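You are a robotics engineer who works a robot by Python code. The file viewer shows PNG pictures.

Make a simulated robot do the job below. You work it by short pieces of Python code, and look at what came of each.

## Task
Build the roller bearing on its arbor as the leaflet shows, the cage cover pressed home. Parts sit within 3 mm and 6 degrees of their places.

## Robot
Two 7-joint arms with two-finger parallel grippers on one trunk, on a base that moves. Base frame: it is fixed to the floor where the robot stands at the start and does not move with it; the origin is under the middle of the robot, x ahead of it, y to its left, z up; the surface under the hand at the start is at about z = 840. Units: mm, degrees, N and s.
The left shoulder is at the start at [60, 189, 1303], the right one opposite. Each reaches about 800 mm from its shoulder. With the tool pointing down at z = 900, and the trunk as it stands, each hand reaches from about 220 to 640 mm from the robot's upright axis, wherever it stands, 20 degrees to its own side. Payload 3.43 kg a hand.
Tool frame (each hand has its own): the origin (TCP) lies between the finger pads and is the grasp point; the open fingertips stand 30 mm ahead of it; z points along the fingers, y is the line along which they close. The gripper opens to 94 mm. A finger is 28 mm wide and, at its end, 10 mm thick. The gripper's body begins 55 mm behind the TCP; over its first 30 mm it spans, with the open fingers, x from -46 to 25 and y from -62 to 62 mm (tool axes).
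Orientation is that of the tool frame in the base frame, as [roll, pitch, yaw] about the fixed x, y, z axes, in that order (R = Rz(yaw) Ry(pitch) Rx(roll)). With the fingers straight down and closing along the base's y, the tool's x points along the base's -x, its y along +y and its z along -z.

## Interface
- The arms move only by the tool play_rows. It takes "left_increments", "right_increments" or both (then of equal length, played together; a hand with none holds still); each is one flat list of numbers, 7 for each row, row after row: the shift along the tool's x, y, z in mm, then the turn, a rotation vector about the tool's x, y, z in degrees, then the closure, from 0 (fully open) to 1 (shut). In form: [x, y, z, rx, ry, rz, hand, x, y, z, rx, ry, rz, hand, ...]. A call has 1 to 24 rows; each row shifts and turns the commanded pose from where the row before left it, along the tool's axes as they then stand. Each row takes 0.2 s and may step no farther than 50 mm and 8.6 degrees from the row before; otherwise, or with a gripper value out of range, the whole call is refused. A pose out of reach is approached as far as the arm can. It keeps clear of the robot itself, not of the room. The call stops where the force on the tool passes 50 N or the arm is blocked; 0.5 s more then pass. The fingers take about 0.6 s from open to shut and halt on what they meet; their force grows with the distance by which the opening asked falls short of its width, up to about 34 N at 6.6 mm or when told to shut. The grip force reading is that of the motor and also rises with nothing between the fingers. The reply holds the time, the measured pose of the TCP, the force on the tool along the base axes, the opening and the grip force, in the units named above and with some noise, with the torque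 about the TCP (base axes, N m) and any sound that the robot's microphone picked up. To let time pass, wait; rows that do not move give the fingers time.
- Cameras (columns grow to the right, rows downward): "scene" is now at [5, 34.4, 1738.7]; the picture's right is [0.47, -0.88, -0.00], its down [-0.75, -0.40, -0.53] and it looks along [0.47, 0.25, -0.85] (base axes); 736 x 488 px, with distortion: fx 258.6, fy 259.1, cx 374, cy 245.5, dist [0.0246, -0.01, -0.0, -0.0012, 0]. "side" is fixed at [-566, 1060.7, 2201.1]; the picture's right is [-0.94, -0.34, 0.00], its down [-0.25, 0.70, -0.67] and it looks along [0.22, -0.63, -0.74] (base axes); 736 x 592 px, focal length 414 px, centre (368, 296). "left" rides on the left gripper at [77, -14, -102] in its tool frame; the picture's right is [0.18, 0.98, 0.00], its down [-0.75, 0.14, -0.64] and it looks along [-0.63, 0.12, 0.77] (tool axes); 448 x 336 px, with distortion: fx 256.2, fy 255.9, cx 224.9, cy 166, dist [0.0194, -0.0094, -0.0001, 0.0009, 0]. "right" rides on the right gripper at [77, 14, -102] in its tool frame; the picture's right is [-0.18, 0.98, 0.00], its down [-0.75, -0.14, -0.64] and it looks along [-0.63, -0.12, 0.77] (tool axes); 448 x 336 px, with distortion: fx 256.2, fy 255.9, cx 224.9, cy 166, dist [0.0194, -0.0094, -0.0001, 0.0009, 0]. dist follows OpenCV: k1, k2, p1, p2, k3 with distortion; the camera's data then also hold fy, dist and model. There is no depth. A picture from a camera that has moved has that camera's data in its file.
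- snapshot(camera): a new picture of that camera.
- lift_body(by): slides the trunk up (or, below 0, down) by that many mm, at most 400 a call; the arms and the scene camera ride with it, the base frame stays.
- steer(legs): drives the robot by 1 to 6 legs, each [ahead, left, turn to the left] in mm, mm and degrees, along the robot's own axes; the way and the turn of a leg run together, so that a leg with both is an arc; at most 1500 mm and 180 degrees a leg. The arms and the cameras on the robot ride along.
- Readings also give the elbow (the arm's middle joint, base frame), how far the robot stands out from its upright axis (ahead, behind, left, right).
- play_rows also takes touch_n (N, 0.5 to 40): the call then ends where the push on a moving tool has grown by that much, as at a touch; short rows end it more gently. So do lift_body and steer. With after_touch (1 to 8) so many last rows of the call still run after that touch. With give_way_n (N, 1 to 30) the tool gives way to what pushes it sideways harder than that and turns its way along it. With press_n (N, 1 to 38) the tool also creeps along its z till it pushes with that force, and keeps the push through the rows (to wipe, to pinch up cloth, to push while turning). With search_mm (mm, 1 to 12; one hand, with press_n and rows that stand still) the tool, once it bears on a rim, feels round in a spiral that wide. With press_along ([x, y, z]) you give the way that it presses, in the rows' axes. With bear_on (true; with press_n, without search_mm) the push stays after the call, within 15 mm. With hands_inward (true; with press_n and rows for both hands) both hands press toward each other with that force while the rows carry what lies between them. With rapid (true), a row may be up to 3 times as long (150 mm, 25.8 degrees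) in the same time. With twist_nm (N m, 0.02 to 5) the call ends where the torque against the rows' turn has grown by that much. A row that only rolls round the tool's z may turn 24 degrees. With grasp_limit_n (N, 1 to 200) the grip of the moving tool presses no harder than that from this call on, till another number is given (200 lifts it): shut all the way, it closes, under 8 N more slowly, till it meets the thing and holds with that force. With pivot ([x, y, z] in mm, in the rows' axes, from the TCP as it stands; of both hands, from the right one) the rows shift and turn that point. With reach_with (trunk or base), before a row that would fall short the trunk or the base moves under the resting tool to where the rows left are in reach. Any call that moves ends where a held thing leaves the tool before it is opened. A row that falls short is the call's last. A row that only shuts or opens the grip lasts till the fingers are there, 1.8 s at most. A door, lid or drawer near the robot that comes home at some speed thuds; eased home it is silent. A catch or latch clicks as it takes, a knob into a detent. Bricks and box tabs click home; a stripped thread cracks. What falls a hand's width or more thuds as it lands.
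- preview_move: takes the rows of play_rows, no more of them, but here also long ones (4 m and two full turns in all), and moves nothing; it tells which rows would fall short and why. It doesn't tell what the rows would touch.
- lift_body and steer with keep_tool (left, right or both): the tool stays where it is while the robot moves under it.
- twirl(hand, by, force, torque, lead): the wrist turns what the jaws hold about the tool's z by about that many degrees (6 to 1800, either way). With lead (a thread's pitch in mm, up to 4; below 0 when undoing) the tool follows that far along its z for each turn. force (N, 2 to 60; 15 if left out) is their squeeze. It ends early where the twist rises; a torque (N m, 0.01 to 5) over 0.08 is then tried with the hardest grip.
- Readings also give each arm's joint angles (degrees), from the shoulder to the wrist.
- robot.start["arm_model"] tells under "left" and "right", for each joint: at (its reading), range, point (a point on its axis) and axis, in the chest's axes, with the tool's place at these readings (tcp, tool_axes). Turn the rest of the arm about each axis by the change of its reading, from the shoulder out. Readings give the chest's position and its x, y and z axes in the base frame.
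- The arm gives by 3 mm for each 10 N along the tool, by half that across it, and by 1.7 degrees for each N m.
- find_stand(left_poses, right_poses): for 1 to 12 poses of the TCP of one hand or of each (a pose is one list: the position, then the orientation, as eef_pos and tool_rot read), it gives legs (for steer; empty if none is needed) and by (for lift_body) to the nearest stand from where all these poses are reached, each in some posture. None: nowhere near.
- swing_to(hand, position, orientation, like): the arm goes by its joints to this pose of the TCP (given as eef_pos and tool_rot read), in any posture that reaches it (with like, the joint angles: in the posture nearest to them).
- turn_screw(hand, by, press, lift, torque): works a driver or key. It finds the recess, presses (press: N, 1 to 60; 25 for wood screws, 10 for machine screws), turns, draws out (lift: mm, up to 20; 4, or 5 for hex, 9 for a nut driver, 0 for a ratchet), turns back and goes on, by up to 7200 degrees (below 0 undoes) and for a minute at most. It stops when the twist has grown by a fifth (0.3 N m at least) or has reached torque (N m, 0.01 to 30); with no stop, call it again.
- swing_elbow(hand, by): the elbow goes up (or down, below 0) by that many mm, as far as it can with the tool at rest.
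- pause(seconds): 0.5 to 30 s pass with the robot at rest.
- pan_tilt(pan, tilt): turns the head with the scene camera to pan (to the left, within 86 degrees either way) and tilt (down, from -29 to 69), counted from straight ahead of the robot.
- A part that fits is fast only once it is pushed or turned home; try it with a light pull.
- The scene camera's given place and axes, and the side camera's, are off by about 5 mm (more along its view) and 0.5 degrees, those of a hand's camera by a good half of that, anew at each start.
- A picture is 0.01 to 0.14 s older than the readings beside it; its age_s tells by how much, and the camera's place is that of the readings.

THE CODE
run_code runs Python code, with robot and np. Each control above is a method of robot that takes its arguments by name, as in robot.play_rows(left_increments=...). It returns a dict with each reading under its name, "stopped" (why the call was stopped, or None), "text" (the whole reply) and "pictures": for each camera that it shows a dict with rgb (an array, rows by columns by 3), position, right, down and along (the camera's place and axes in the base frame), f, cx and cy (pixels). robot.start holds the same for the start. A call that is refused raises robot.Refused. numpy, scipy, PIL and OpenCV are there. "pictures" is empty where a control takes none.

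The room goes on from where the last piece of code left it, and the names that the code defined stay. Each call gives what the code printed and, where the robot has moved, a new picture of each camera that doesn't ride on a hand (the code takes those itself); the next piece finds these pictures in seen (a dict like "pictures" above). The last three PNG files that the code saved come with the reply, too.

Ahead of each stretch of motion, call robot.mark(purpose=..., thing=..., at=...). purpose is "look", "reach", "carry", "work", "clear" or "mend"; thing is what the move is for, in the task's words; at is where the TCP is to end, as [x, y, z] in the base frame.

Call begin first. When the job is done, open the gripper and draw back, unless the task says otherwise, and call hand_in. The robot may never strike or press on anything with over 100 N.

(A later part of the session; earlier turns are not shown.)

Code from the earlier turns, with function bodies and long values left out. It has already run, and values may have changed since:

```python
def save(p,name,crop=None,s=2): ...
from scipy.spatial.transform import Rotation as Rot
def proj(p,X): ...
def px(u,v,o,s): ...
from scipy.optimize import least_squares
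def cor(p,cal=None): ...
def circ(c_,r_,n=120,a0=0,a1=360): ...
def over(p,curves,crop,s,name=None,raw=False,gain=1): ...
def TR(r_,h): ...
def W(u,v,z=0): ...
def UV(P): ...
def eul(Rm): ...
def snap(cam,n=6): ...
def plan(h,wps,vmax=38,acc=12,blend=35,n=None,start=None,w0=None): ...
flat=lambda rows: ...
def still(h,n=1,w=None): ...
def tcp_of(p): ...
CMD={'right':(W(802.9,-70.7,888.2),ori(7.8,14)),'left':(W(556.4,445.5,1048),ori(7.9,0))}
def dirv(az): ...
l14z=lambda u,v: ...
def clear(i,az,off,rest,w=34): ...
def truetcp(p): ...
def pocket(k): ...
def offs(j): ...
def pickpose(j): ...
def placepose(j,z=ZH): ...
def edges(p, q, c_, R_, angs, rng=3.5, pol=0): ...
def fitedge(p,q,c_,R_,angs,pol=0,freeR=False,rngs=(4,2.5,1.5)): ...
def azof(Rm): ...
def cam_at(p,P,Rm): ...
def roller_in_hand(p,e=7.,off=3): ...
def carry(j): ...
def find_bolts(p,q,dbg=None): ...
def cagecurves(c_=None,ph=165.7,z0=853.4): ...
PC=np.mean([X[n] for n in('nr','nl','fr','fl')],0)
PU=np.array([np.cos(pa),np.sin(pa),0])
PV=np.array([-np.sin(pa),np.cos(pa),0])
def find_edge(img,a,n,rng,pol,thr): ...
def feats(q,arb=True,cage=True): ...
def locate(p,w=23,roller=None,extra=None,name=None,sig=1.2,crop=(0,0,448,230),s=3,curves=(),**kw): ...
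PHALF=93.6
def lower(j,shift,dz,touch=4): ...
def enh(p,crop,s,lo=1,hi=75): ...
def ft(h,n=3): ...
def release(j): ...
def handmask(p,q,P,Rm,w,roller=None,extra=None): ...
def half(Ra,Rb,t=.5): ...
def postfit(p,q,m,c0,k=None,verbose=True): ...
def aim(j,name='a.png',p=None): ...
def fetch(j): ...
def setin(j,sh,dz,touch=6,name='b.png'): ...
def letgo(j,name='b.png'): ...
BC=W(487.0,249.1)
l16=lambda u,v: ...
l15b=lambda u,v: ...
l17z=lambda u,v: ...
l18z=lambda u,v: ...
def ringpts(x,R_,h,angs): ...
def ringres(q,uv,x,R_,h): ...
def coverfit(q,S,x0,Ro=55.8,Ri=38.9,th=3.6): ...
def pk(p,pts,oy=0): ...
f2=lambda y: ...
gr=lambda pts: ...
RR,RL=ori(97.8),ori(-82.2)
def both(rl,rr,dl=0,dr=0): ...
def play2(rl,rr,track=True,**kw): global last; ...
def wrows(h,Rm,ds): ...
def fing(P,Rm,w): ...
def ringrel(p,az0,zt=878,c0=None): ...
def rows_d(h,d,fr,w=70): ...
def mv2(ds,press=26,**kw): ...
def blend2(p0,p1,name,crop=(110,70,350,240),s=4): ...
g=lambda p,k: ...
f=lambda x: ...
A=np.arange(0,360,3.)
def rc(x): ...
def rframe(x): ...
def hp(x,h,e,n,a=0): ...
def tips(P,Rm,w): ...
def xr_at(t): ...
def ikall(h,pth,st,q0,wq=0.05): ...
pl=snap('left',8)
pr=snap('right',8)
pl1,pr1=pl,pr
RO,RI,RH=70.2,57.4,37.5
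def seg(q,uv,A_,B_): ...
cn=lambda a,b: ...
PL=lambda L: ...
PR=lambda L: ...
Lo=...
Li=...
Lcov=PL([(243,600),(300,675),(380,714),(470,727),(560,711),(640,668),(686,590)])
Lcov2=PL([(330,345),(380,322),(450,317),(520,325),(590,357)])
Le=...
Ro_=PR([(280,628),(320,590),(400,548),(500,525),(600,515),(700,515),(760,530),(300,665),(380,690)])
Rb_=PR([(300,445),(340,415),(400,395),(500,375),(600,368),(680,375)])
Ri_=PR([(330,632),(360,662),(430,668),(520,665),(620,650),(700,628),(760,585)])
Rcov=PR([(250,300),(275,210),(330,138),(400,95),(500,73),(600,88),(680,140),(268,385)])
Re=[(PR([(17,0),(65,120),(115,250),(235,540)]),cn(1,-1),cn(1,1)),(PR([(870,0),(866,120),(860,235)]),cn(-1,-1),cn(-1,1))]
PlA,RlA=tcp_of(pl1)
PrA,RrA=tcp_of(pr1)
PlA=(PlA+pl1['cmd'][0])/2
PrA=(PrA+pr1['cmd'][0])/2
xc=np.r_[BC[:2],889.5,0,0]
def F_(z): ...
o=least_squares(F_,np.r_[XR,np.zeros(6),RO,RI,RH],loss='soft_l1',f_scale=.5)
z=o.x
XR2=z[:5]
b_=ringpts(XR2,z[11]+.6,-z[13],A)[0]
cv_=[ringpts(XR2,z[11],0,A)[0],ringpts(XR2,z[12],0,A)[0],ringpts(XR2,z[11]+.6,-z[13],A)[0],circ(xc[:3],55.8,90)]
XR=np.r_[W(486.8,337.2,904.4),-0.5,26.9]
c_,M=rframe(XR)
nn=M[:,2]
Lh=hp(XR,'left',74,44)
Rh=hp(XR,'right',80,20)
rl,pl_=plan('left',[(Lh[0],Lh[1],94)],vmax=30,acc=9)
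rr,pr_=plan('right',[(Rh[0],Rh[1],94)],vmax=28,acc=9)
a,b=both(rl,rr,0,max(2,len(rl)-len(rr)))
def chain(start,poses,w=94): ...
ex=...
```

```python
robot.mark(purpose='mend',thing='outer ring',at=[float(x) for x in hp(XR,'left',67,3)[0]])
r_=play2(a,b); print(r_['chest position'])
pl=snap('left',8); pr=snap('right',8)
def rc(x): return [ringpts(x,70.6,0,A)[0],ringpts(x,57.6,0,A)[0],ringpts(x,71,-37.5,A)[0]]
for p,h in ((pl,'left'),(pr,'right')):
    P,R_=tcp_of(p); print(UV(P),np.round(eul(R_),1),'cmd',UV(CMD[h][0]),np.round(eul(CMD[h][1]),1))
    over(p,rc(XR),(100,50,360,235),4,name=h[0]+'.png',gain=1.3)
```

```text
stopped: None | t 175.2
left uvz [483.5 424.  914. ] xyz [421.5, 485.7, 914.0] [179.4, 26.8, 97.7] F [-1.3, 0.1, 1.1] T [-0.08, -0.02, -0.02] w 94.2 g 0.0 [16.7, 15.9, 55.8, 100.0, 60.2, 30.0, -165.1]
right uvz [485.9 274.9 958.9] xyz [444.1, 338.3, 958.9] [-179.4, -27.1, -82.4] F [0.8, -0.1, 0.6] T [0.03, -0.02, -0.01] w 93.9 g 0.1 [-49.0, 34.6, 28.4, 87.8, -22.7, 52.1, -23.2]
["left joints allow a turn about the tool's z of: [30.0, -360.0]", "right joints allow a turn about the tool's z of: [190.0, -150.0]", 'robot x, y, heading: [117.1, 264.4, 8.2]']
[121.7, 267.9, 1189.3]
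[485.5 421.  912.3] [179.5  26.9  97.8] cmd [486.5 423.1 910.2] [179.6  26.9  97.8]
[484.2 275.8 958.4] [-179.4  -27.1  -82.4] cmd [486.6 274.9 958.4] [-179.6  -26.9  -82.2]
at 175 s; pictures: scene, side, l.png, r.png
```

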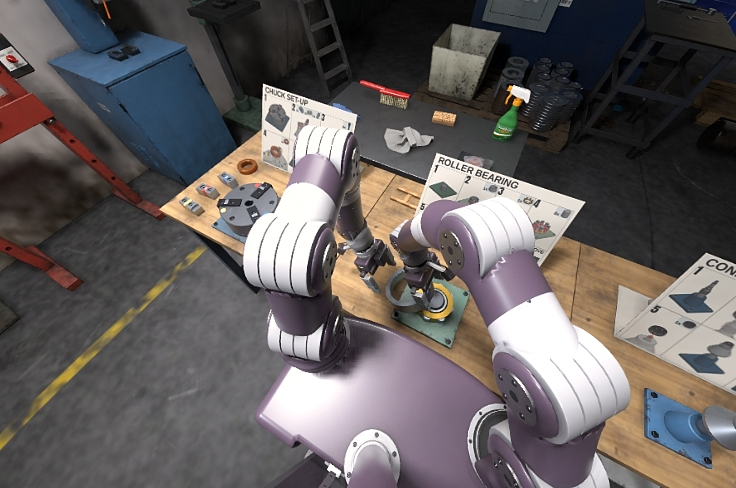

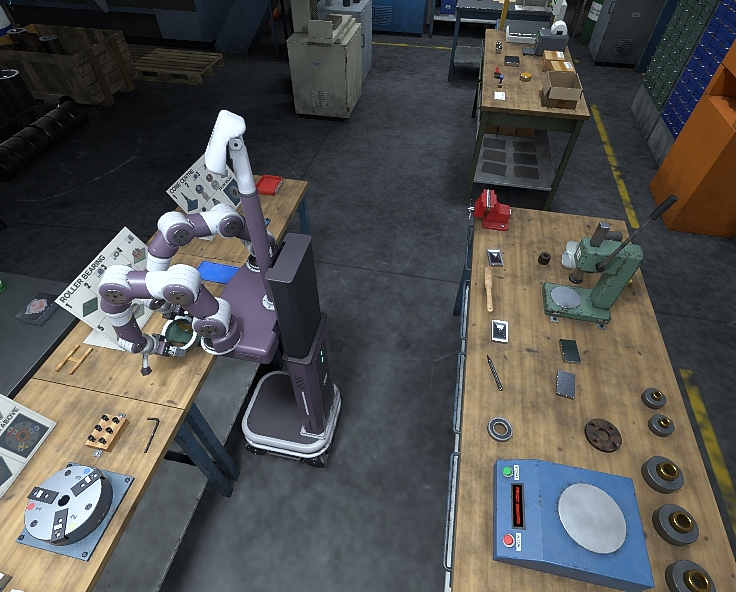

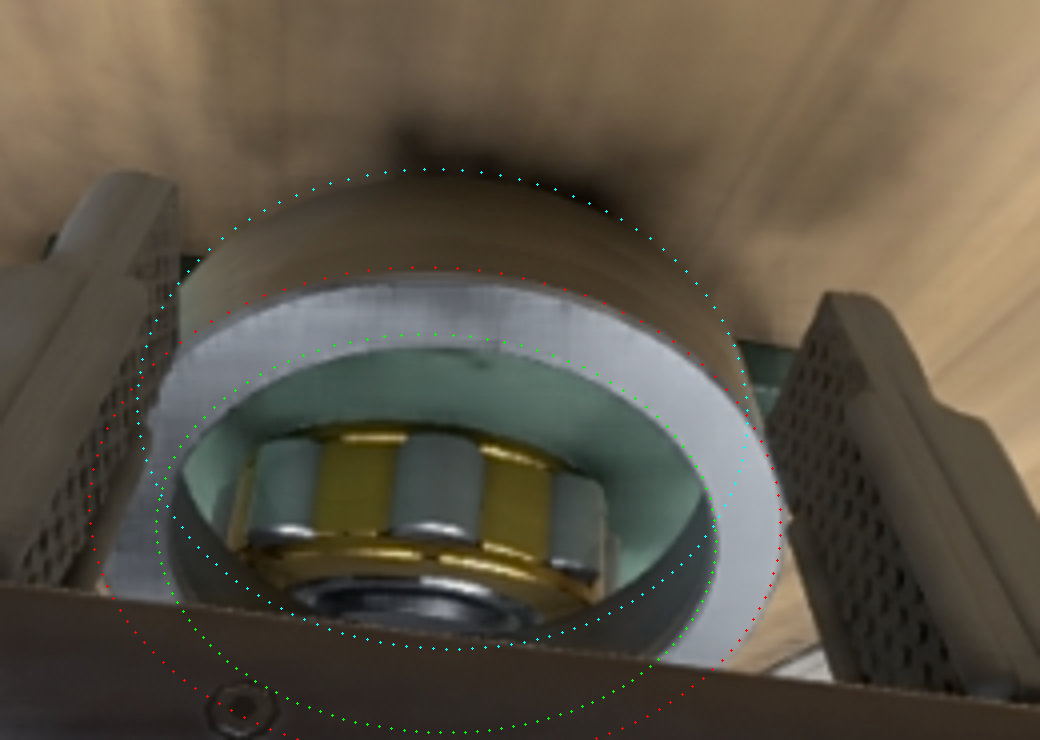

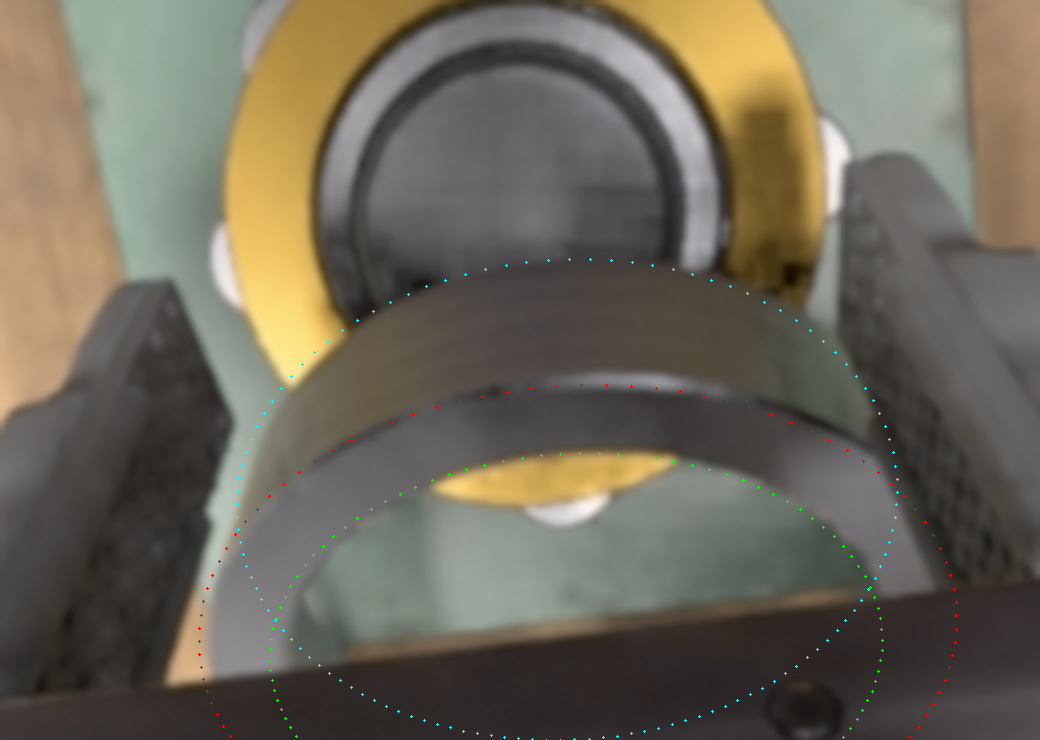

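```python
K=lambda L:[px(u,v,(100,50),4) for u,v in L]
SL=dict(o=K([(165,385),(215,335),(300,292),(400,274),(500,278),(600,308),(690,360),(760,440),(787,520),(772,600),(722,665),(105,570)]),i=K([(185,458),(230,405),(320,360),(420,346),(520,353),(620,393),(690,460),(720,540),(705,610),(665,658),(168,530),(178,595)]),b=K([(185,280),(250,222),(340,183),(450,176),(550,190),(650,240),(720,315)]))
SR=dict(o=K([(210,640),(220,570),(265,505),(330,455),(420,410),(520,385),(620,380),(720,390),(800,412),(870,450)]),i=K([(290,620),(320,560),(370,520),(435,488),(520,460),(600,450),(680,458),(770,485),(840,535),(880,590)]),b=K([(295,385),(350,330),(430,288),(510,265),(590,258),(680,270),(770,305)]))
REL={}
for p,S,h in ((pl,SL,'left'),(pr,SR,'right')):
    q=cor(p); P,R_=tcp_of(p)
    for ro,ri,hh in ((70.8,57.4,37.3),(71.3,57.9,37)):
        f=lambda y:np.r_[ringres(q,S['o'],np.r_[y,XR[3:]],ro,0),ringres(q,S['i'],np.r_[y,XR[3:]],ri,0),ringres(q,S['b'],np.r_[y,XR[3:]],ro,-hh),(y-XR[:3])/3]
        o=least_squares(f,XR[:3],loss='soft_l1',f_scale=.5); print(h,UV(o.x),'tcp in ring frame (a,e,n)',(M.T@(P-o.x)).round(1),np.sqrt(np.mean(o.fun**2)).round(2))
    print('   by readings',(M.T@(np.array(r_[h+'_eef_pos'])-XR[:3])).round(1),(M.T@(P-XR[:3])).round(1))
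```

```text
left [488.1 336.4 905.1] tcp in ring frame (a,e,n) [-2.2 72.2 44.7] 0.96
left [488.3 334.9 904.6] tcp in ring frame (a,e,n) [-2.4 73.3 45.8] 1.03
   by readings [-2.9 73.1 47.9] [-0.9 71.2 45. ]
right [484.9 337.1 903.4] tcp in ring frame (a,e,n) [ -0.6 -79.6  21.3] 0.63
right [485.  337.6 902.8] tcp in ring frame (a,e,n) [ -0.6 -80.3  21.6] 0.67
   by readings [ -0.7 -80.2  20.4] [ -2.5 -79.2  20.4]
at 175 s; pictures: none, as the robot has not moved
```

```python
def rloc(h,dl,w=94):
    Rm=CMD[h][1]; return [list(Rm.T@(M@np.array(d,float)))+[0,0,0,1-w/94] for d in dl]
a=rloc('left',[(1.2,0,-7),(1.1,0,-13),(0,-.4,-12),(0,-1.2,-8),(0,-1.6,-3)])
b=rloc('right',[(.3,1.5,-3),(.3,2.5,-6),(0,2.8,-6),(0,2.2,-3.8),(0,1.4,-1.2)])
t=robot.preview_move(left_increments=flat(a),right_increments=flat(b))['text']; print(t); assert 'every row' in t
r_=play2(a,b)
fl,fr_=np.array(r_['left_wrist_force']),np.array(r_['right_wrist_force'])
if not r_['stopped'] and max(np.linalg.norm(fl),np.linalg.norm(fr_))<6:
    PIV=[-67.2,0,0]
    r_=play2(still('left',8,94),still('right',8,94),track=False,hands_inward=True,press_n=33,pivot=PIV)
    for h in ('left','right'): print(h,'F ring frame',(M.T@r_[h+'_wrist_force']).round(1),'T',(M.T@r_[h+'_ft_torque']).round(2),'pos',(M.T@(np.array(r_[h+'_eef_pos'])-XR[:3])).round(1))
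pl=snap('left',8); pr=snap('right',8); plg,prg=pl,pr
for p,h in ((pl,'left'),(pr,'right')): over(p,rc(XR),(80,50,380,235),3.5,name=h[0]+'.png',gain=1.3)
```

```text
every row is in reach
stopped: None | t 176.6
left uvz [486.4 401.6 876. ] xyz [427.4, 463.9, 876.0] [179.6, 26.9, 97.8] F [-0.1, 0.0, 0.4] T [-0.02, 0.03, 0.0] w 94.2 g 0.0 [12.2, 13.1, 66.6, 90.7, 62.0, 30.1, -161.9]
right uvz [487.6 275.7 936.5] xyz [445.7, 339.3, 936.5] [-179.4, -27.0, -82.3] F [0.0, -0.2, 0.0] T [-0.01, -0.01, 0.02] w 93.9 g 0.0 [-48.9, 38.3, 22.8, 91.2, -23.3, 50.8, -22.5]
["left joints allow a turn about the tool's z of: [20.0, -360.0]", "right joints allow a turn about the tool's z of: [190.0, -150.0]", 'robot x, y, heading: [117.1, 264.4, 8.2]']
stopped: None | t 178.4
left uvz [486.  399.2 876.8] xyz [427.3, 461.5, 876.8] [179.5, 26.1, 97.4] F [-6.12, 24.75, -10.98] T [0.23, -0.03, -0.28] w 94.2 g 0.1 [11.3, 12.6, 66.7, 91.1, 62.1, 29.3, -161.6]
right uvz [487.1 277.3 936. ] xyz [445.0, 340.8, 936.0] [-179.6, -27.7, -82.2] F [4.5, -24.57, 16.4] T [0.0, -0.03, 0.14] w 94.0 g 0.6 [-49.2, 39.0, 22.5, 90.5, -23.2, 51.7, -22.6]
["left joints allow a turn about the tool's z of: [30.0, -360.0]", "right joints allow a turn about the tool's z of: [190.0, -150.0]", 'robot x, y, heading: [117.1, 264.4, 8.2]']
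left F ring frame [-3.3 31.5  2. ] T [ 0.22  0.07 -0.28] pos [-0.8 67.8  3.5]
right F ring frame [  1.6 -34.8   4. ] T [-0.   -0.09  0.11] pos [  0.3 -67.8   1.1]
at 178 s; pictures: scene, side, l.png, r.png
```

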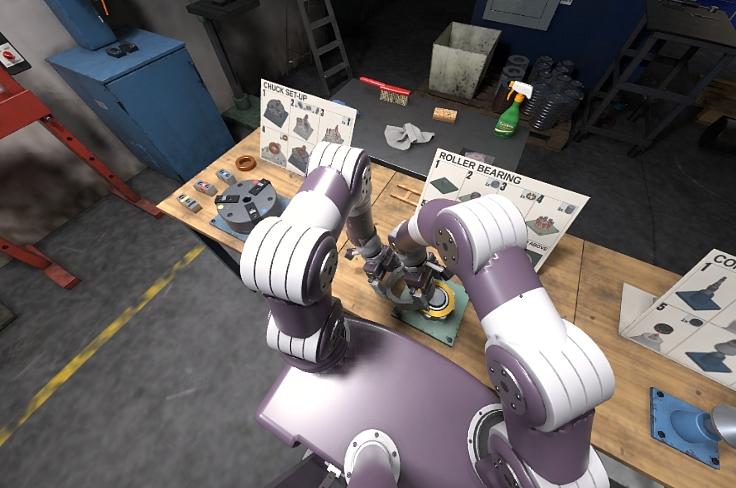

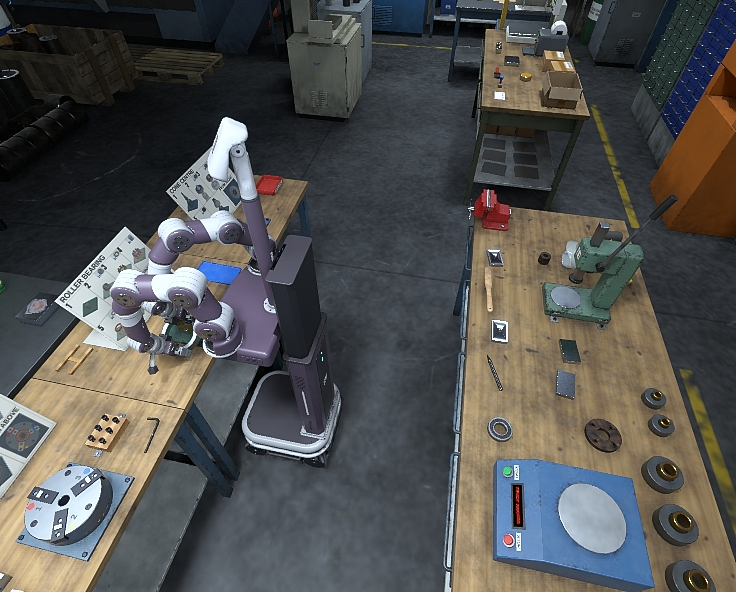

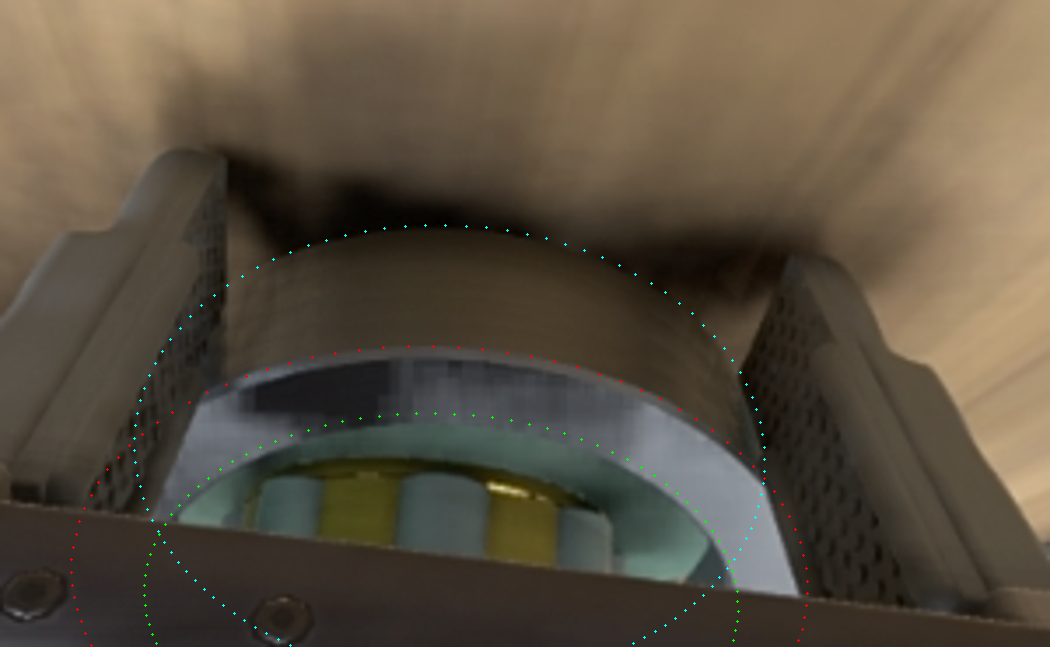

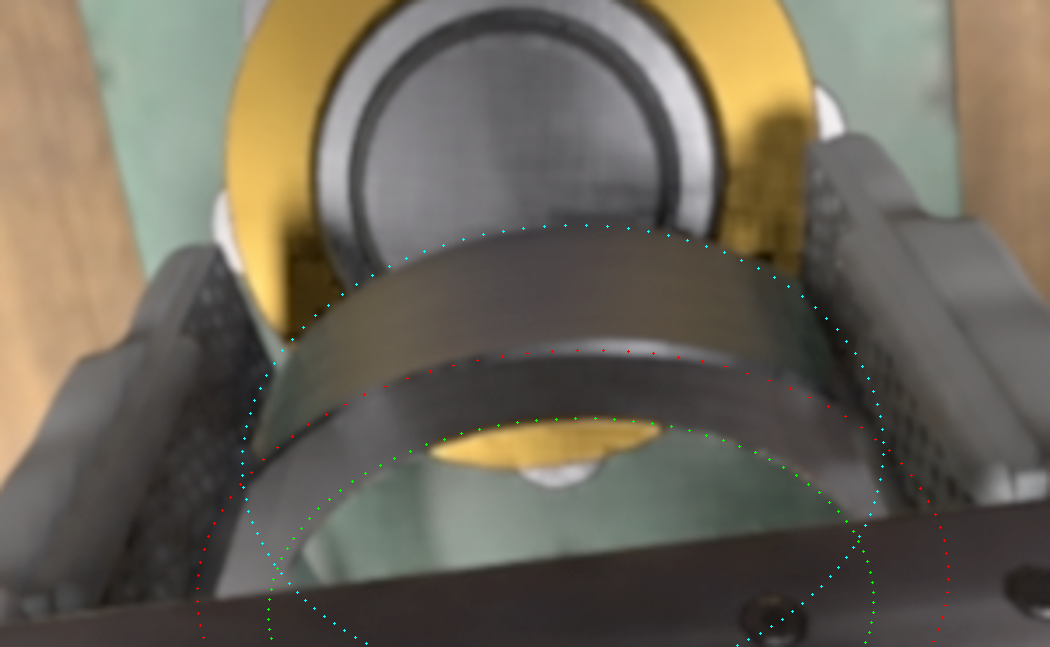

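```python
def rep(r_,Mx=None):
    Mx=M if Mx is None else Mx; S=np.zeros(3)
    for h in ('left','right'):
        Rm=TR(r_,h)[1]; f=np.array(r_.get(h+'_mean force',r_[h+'_wrist_force'])); S+=f; ft_=Rm.T@f; tt=Rm.T@np.array(r_[h+'_ft_torque'])
        print(h,'F tool',ft_.round(1),'T tool',tt.round(2),'contact z ~',round((1000*tt[1]-14*ft_[2])/max(ft_[0],1),1))
    print('sum uvz',UV(S),'mid',UV((np.array(r_['left_eef_pos'])+np.array(r_['right_eef_pos']))/2),'sep',np.linalg.norm(np.array(r_['left_eef_pos'])-np.array(r_['right_eef_pos'])).round(1))
rep(r_)
r_=play2([[0,0,0,0,-.65,0,0]]*2+still('left',2,94),[[0,0,0,0,-.9,0,0]]*2+still('right',2,94),track=False)
rep(r_)
```

```text
left F tool [27.6 -2.9 -1.3] T tool [0.07 0.22 0.28] contact z ~ 8.7
right F tool [29.7 -1.1 -2.9] T tool [ 0.09  0.   -0.11] contact z ~ 1.5
sum uvz [-1.6  0.4  5.4] mid [486.6 338.2 906.4] sep 135.6
stopped: None | t 179.3
left uvz [486.  399.3 876.7] xyz [427.3, 461.6, 876.7] [179.3, 26.7, 97.3] F [-6.28, 27.44, -13.42] T [0.58, 0.06, -0.39] w 94.2 g 0.2 [11.6, 12.7, 67.0, 90.8, 62.2, 29.9, -162.1]
right uvz [487.3 277.  935.7] xyz [445.2, 340.6, 935.7] [-179.6, -26.0, -82.1] F [5.69, -26.87, 19.91] T [-0.16, -0.1, 0.11] w 94.0 g 0.7 [-48.7, 37.9, 23.0, 91.5, -22.7, 49.8, -23.4]
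["left joints allow a turn about the tool's z of: [20.0, -360.0]", "right joints allow a turn about the tool's z of: [190.0, -150.0]", 'robot x, y, heading: [117.1, 264.4, 8.2]']
left F tool [31.1 -2.7 -0.6] T tool [0.16 0.58 0.36] contact z ~ 18.9
right F tool [33.4 -2.  -5.9] T tool [ 0.12  0.17 -0.07] contact z ~ 7.6
sum uvz [-0.5  0.6  6.5] mid [486.6 338.2 906.2] sep 135.8
at 179 s; pictures: scene, side
```

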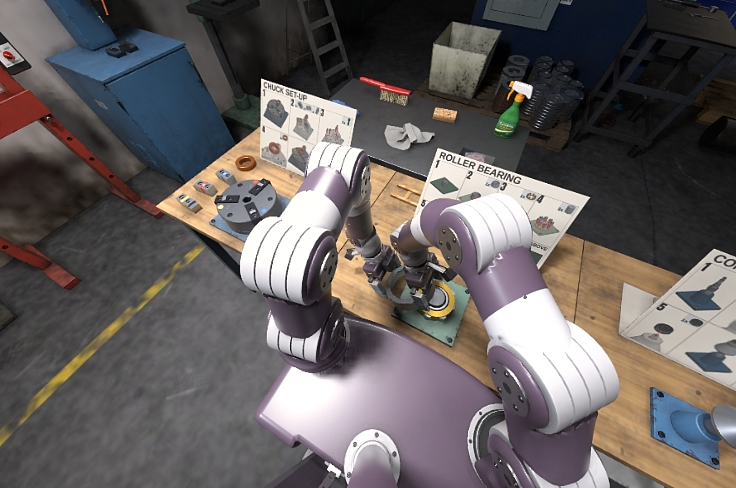

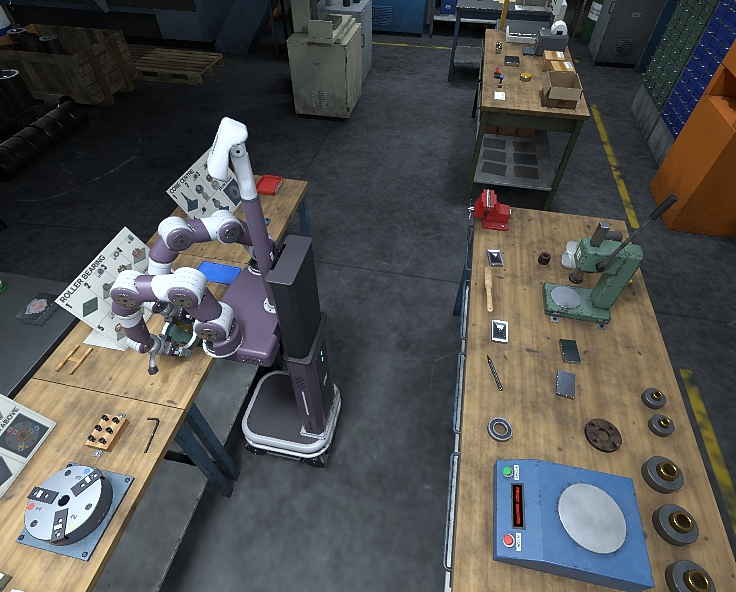

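```python
Ry=lambda a:Rot.from_euler('y',a,degrees=True).as_matrix()
RC2={'left':Lh[1]@Ry(-1.3),'right':Rh[1]@Ry(-1.8)}
PM=W(486.6,338.2,906.2)     # point midway between the TCPs
HI=ringpts(XR,71,-37.5,np.array([270.]))[0][0]
def rig(steps,dry=False,**kw):
    # steps: (shift uvz of the anchor HI, world rotvec about it, extra squeeze in mm per hand)
    global PM,HI
    pm,hi,rcs=PM.copy(),HI.copy(),dict(RC2); rows={'left':[],'right':[]}
    for s_ in steps:
        d=W(*s_[0]); rv=W(*s_[1]) if len(s_)>1 else np.zeros(3); sq=s_[2] if len(s_)>2 else 0
        dR=Rot.from_rotvec(np.radians(rv)).as_matrix(); pn=hi+d+dR@(pm-hi); hi=hi+d
        for h in rows:
            rows[h].append(list(rcs[h].T@(pn-pm)+np.array([-sq,0,0]))+list(rcs[h].T@rv)+[0]); rcs[h]=dR@rcs[h]
        pm=pn
    if dry: print(robot.preview_move(left_increments=flat(rows['left']),right_increments=flat(rows['right']),pivot=[-67.5,0,2])['text']); return
    r_=play2(rows['left'],rows['right'],track=False,pivot=[-67.5,0,2],**kw)
    if not r_['stopped']: PM,HI=pm,hi; RC2.update(rcs)
    rep(r_); print('PM',UV(PM)); return r_
def look2(name=True):
    global pl,pr
    pl=snap('left',8); pr=snap('right',8); blend2(plg,pl,'l.png',(80,50,380,235),3.5); blend2(prg,pr,'r.png',(80,50,380,235),3.5)
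plg,prg=snap('left',8),snap('right',8)
Z3=(0,0,0)
st1=[((0,0,2.),Z3),((0,0,2.5),(.5,0,0))]+[(Z3,(t,0,0)) for t in (1.3,1.8,2,1.8,1.1,.5)]
try: rig(st1,dry=True)
except Exception as e: print('preview:',e)
robot.mark(purpose='mend',thing='outer ring',at=[float(x) for x in W(487,396,945)])
r_=rig(st1); look2()
```

```text
every row is in reach
stopped: None | t 181.2
left uvz [486.7 402.2 898.3] xyz [427.6, 464.5, 898.3] [179.5, 17.7, 97.3] F [-6.9, 29.0, -19.0] T [0.76, 0.08, -0.51] w 94.3 g 0.7 [5.9, 8.6, 59.9, 100.2, 55.1, 21.6, -150.0]
right uvz [486.1 269.8 939.8] xyz [445.0, 333.3, 939.8] [-179.6, -17.4, -82.2] F [6.6, -28.6, 6.1] T [-0.23, -0.19, 0.04] w 94.0 g 0.5 [-45.5, 31.6, 25.2, 97.7, -19.7, 39.5, -27.7]
["left joints allow a turn about the tool's z of: [40.0, -360.0]", "right joints allow a turn about the tool's z of: [200.0, -140.0]", 'robot x, y, heading: [117.1, 264.4, 8.2]']
left F tool [34.  -3.2  9.1] T tool [0.14 0.76 0.5 ] contact z ~ 18.6
right F tool [29.7 -2.6  2.9] T tool [0.16 0.25 0.01] contact z ~ 7.2
sum uvz [ -0.2   0.4 -12.9] mid [486.4 336.  919. ] sep 138.7
PM [486.6 336.7 923.4]
at 181 s; pictures: scene, side, l.png, r.png
```

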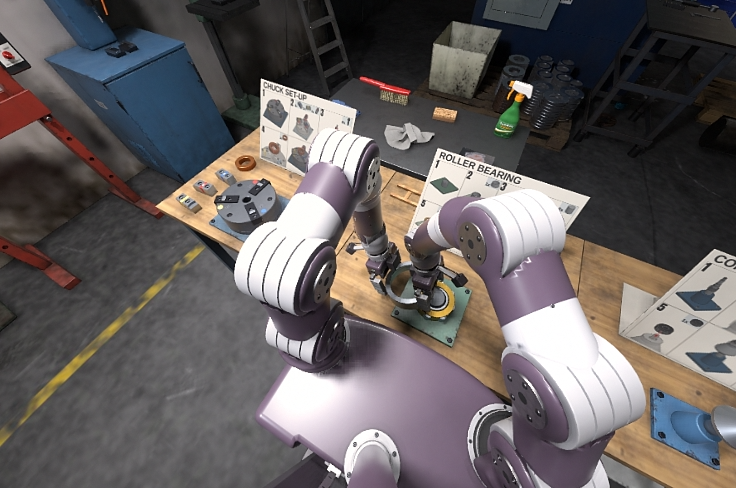

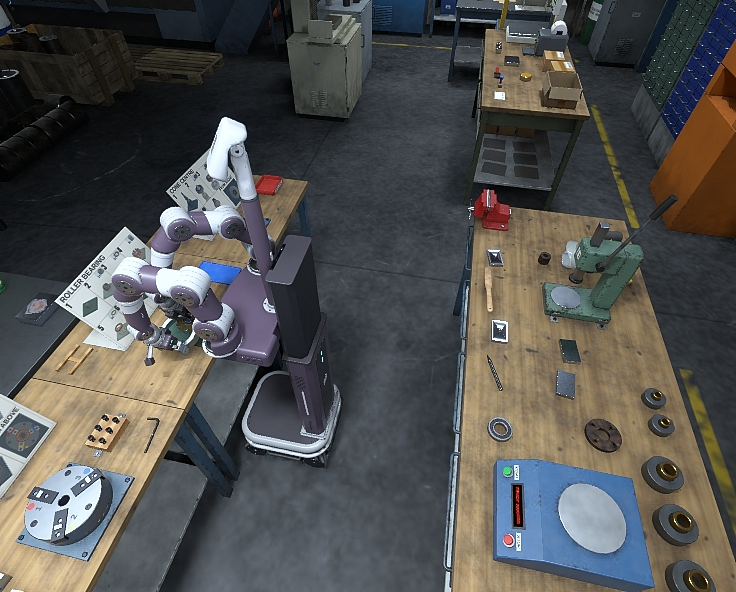

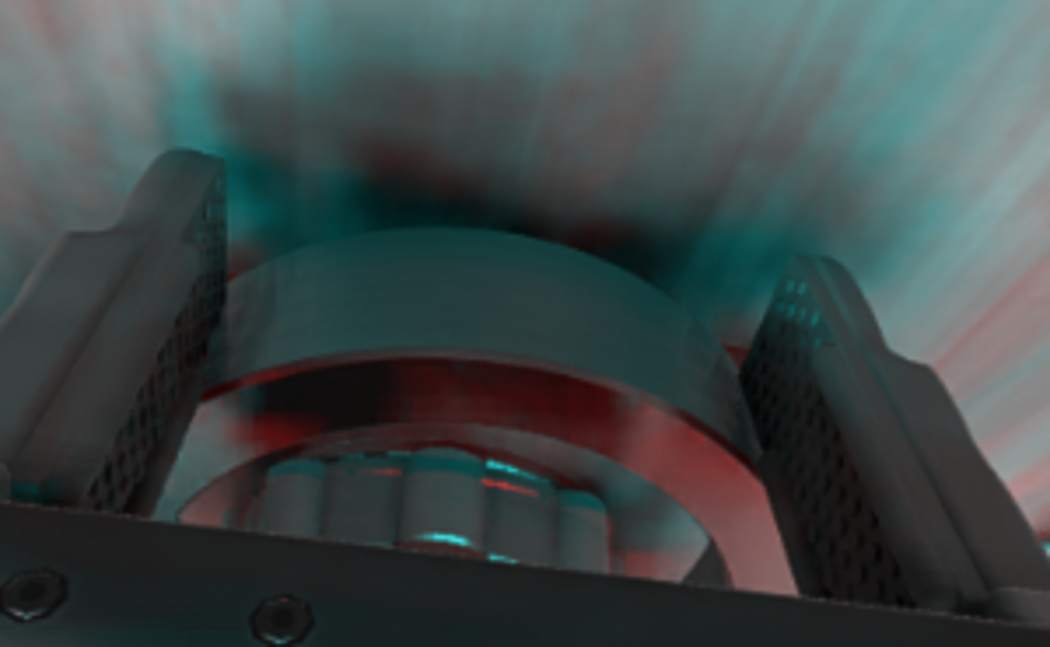

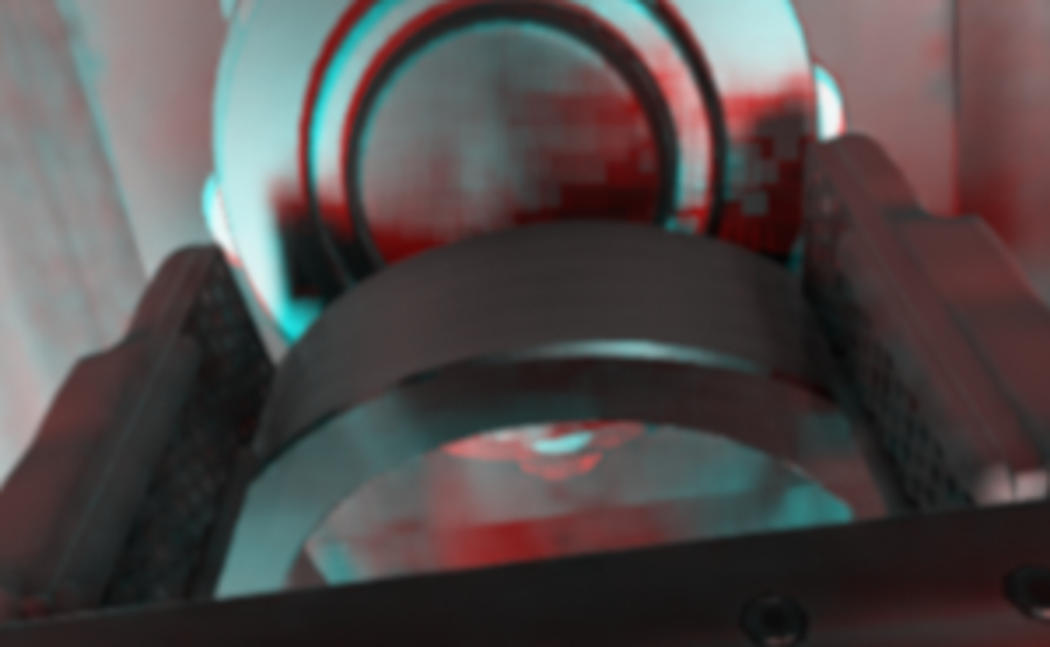

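```python
rt=np.array([.6,1.3,1.9,2.2,2.2,2.2,2.2,2.0,1.7,1.2,.6]); rt*=18.1/rt.sum()
st2=[((0,0,.1),(t,0,0)) for t in rt]
rig(st2,dry=True)
r_=rig(st2); look2()
```

```text
every row is in reach
stopped: None | t 183.9
left uvz [484.8 394.5 943.3] xyz [426.8, 456.6, 943.3] [-180.0, 0.1, 97.3] F [-6.4, 32.6, -8.0] T [0.77, 0.12, -0.38] w 94.3 g 0.3 [-8.6, 23.8, 18.5, 128.9, 0.4, 8.8, -82.4]
right uvz [484.7 257.6 939.9] xyz [445.3, 321.0, 939.9] [180.0, 0.5, -82.2] F [7.0, -32.2, -2.9] T [-0.35, -0.05, 0.07] w 94.0 g 0.1 [-36.4, 23.1, 28.5, 108.4, 1.2, 19.6, -54.8]
["left joints allow a turn about the tool's z of: [80.0, -260.0]", "right joints allow a turn about the tool's z of: [230.0, -110.0]", 'robot x, y, heading: [117.1, 264.4, 8.2]']
left F tool [33.2 -2.2  7.9] T tool [0.02 0.78 0.38] contact z ~ 20.1
right F tool [32.9 -2.6  2.6] T tool [ 0.    0.35 -0.07] contact z ~ 9.6
sum uvz [  0.6   0.3 -10.9] mid [484.8 326.  941.6] sep 136.9
PM [486.6 327.9 948.5]
at 184 s; pictures: scene, side, l.png, r.png
```

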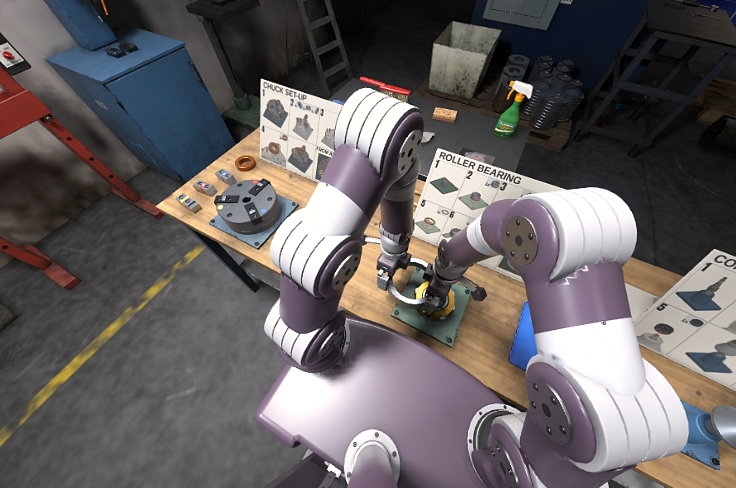

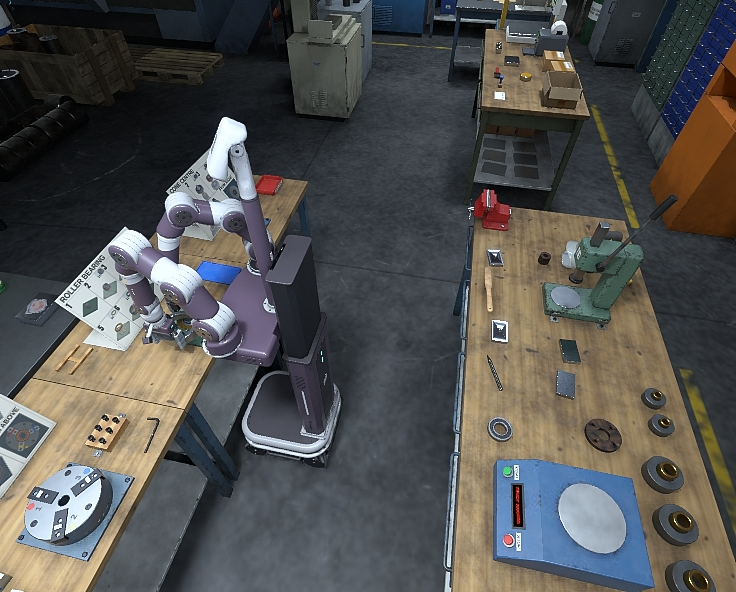

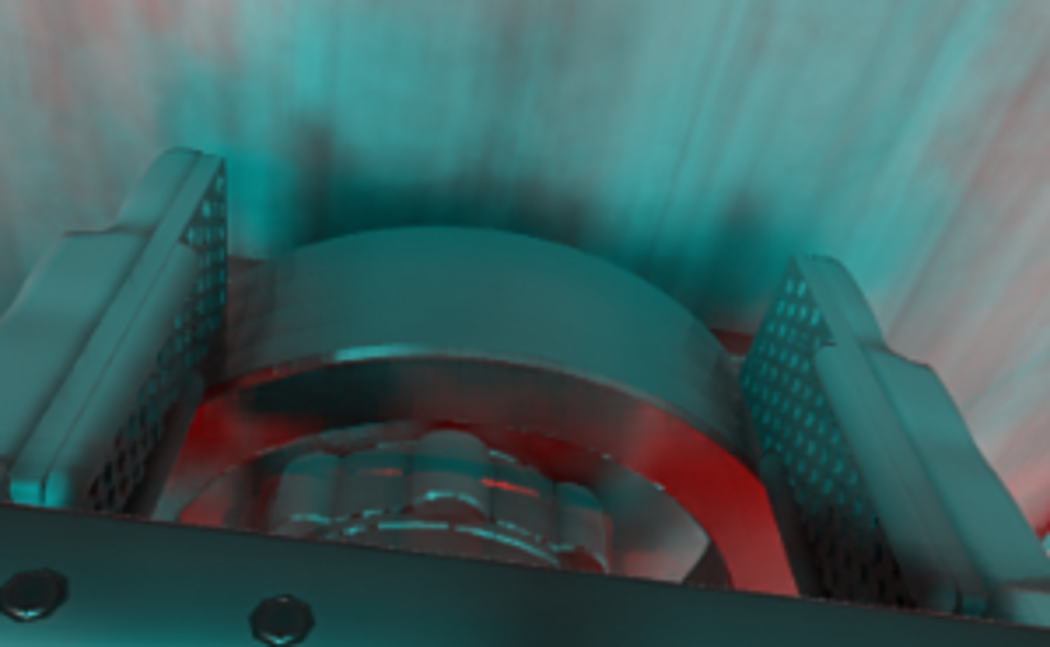

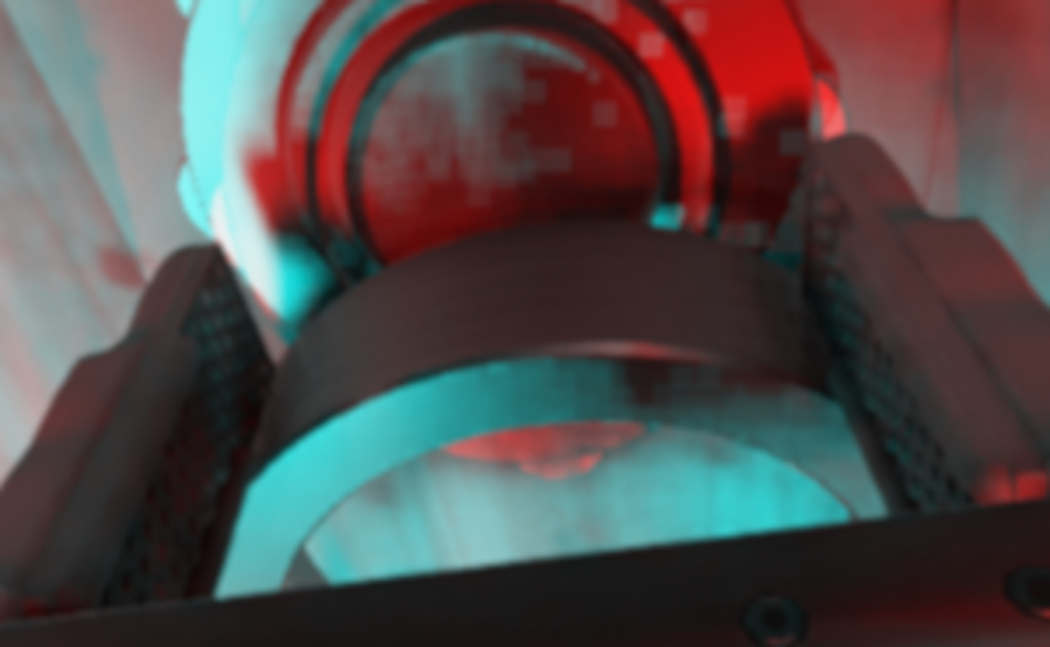

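```python
v_=np.array([1.2,2.8,4.5,6,6.5,6.5,6.5,6.5,6.5,6.5,6.5,6,5,3.7,2.4,1.1]); v_/=v_.sum()
st3=[((1.8*f,-77.6*f,0),Z3) for f in v_]
rig(st3,dry=True)
robot.mark(purpose='carry',thing='outer ring',at=[float(x) for x in W(487.2,316.5,893)])
r_=rig(st3); look2()
save(g(pl,1.3),'l.png',crop=(60,0,400,235),s=3.2); save(g(pr,1.4),'r.png',crop=(60,0,400,235),s=3.2); psn=snap('scene',10); save(psn,'s.png',crop=(395,260,475,340),s=11)
```

```text
every row is in reach
stopped: None | t 187.2
left uvz [486.5 317.9 943.5] xyz [438.9, 381.0, 943.5] [-179.9, -0.2, 97.4] F [-6.0, 30.6, -7.7] T [0.65, 0.04, -0.28] w 94.3 g 0.3 [-23.5, 26.2, 16.9, 124.6, -0.5, 12.5, -66.4]
right uvz [485.8 181.5 940.9] xyz [456.7, 245.8, 940.9] [179.9, 0.9, -82.0] F [5.2, -31.8, -5.1] T [-0.41, 0.0, 0.1] w 94.0 g 0.3 [-24.1, 17.8, 32.0, 115.2, 2.8, 14.6, -68.7]
["left joints allow a turn about the tool's z of: [100.0, -240.0]", "right joints allow a turn about the tool's z of: [240.0, -100.0]", 'robot x, y, heading: [117.1, 264.4, 8.2]']
left F tool [31.1 -2.   7.8] T tool [-0.05  0.65  0.28] contact z ~ 17.4
right F tool [32.3 -0.7  4.6] T tool [-0.06  0.41 -0.1 ] contact z ~ 10.6
sum uvz [ -1.   -1.1 -12.8] mid [486.2 249.7 942.2] sep 136.4
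PM [488.4 250.3 948.5]
at 187 s; pictures: scene, side, l.png, r.png, s.png
```

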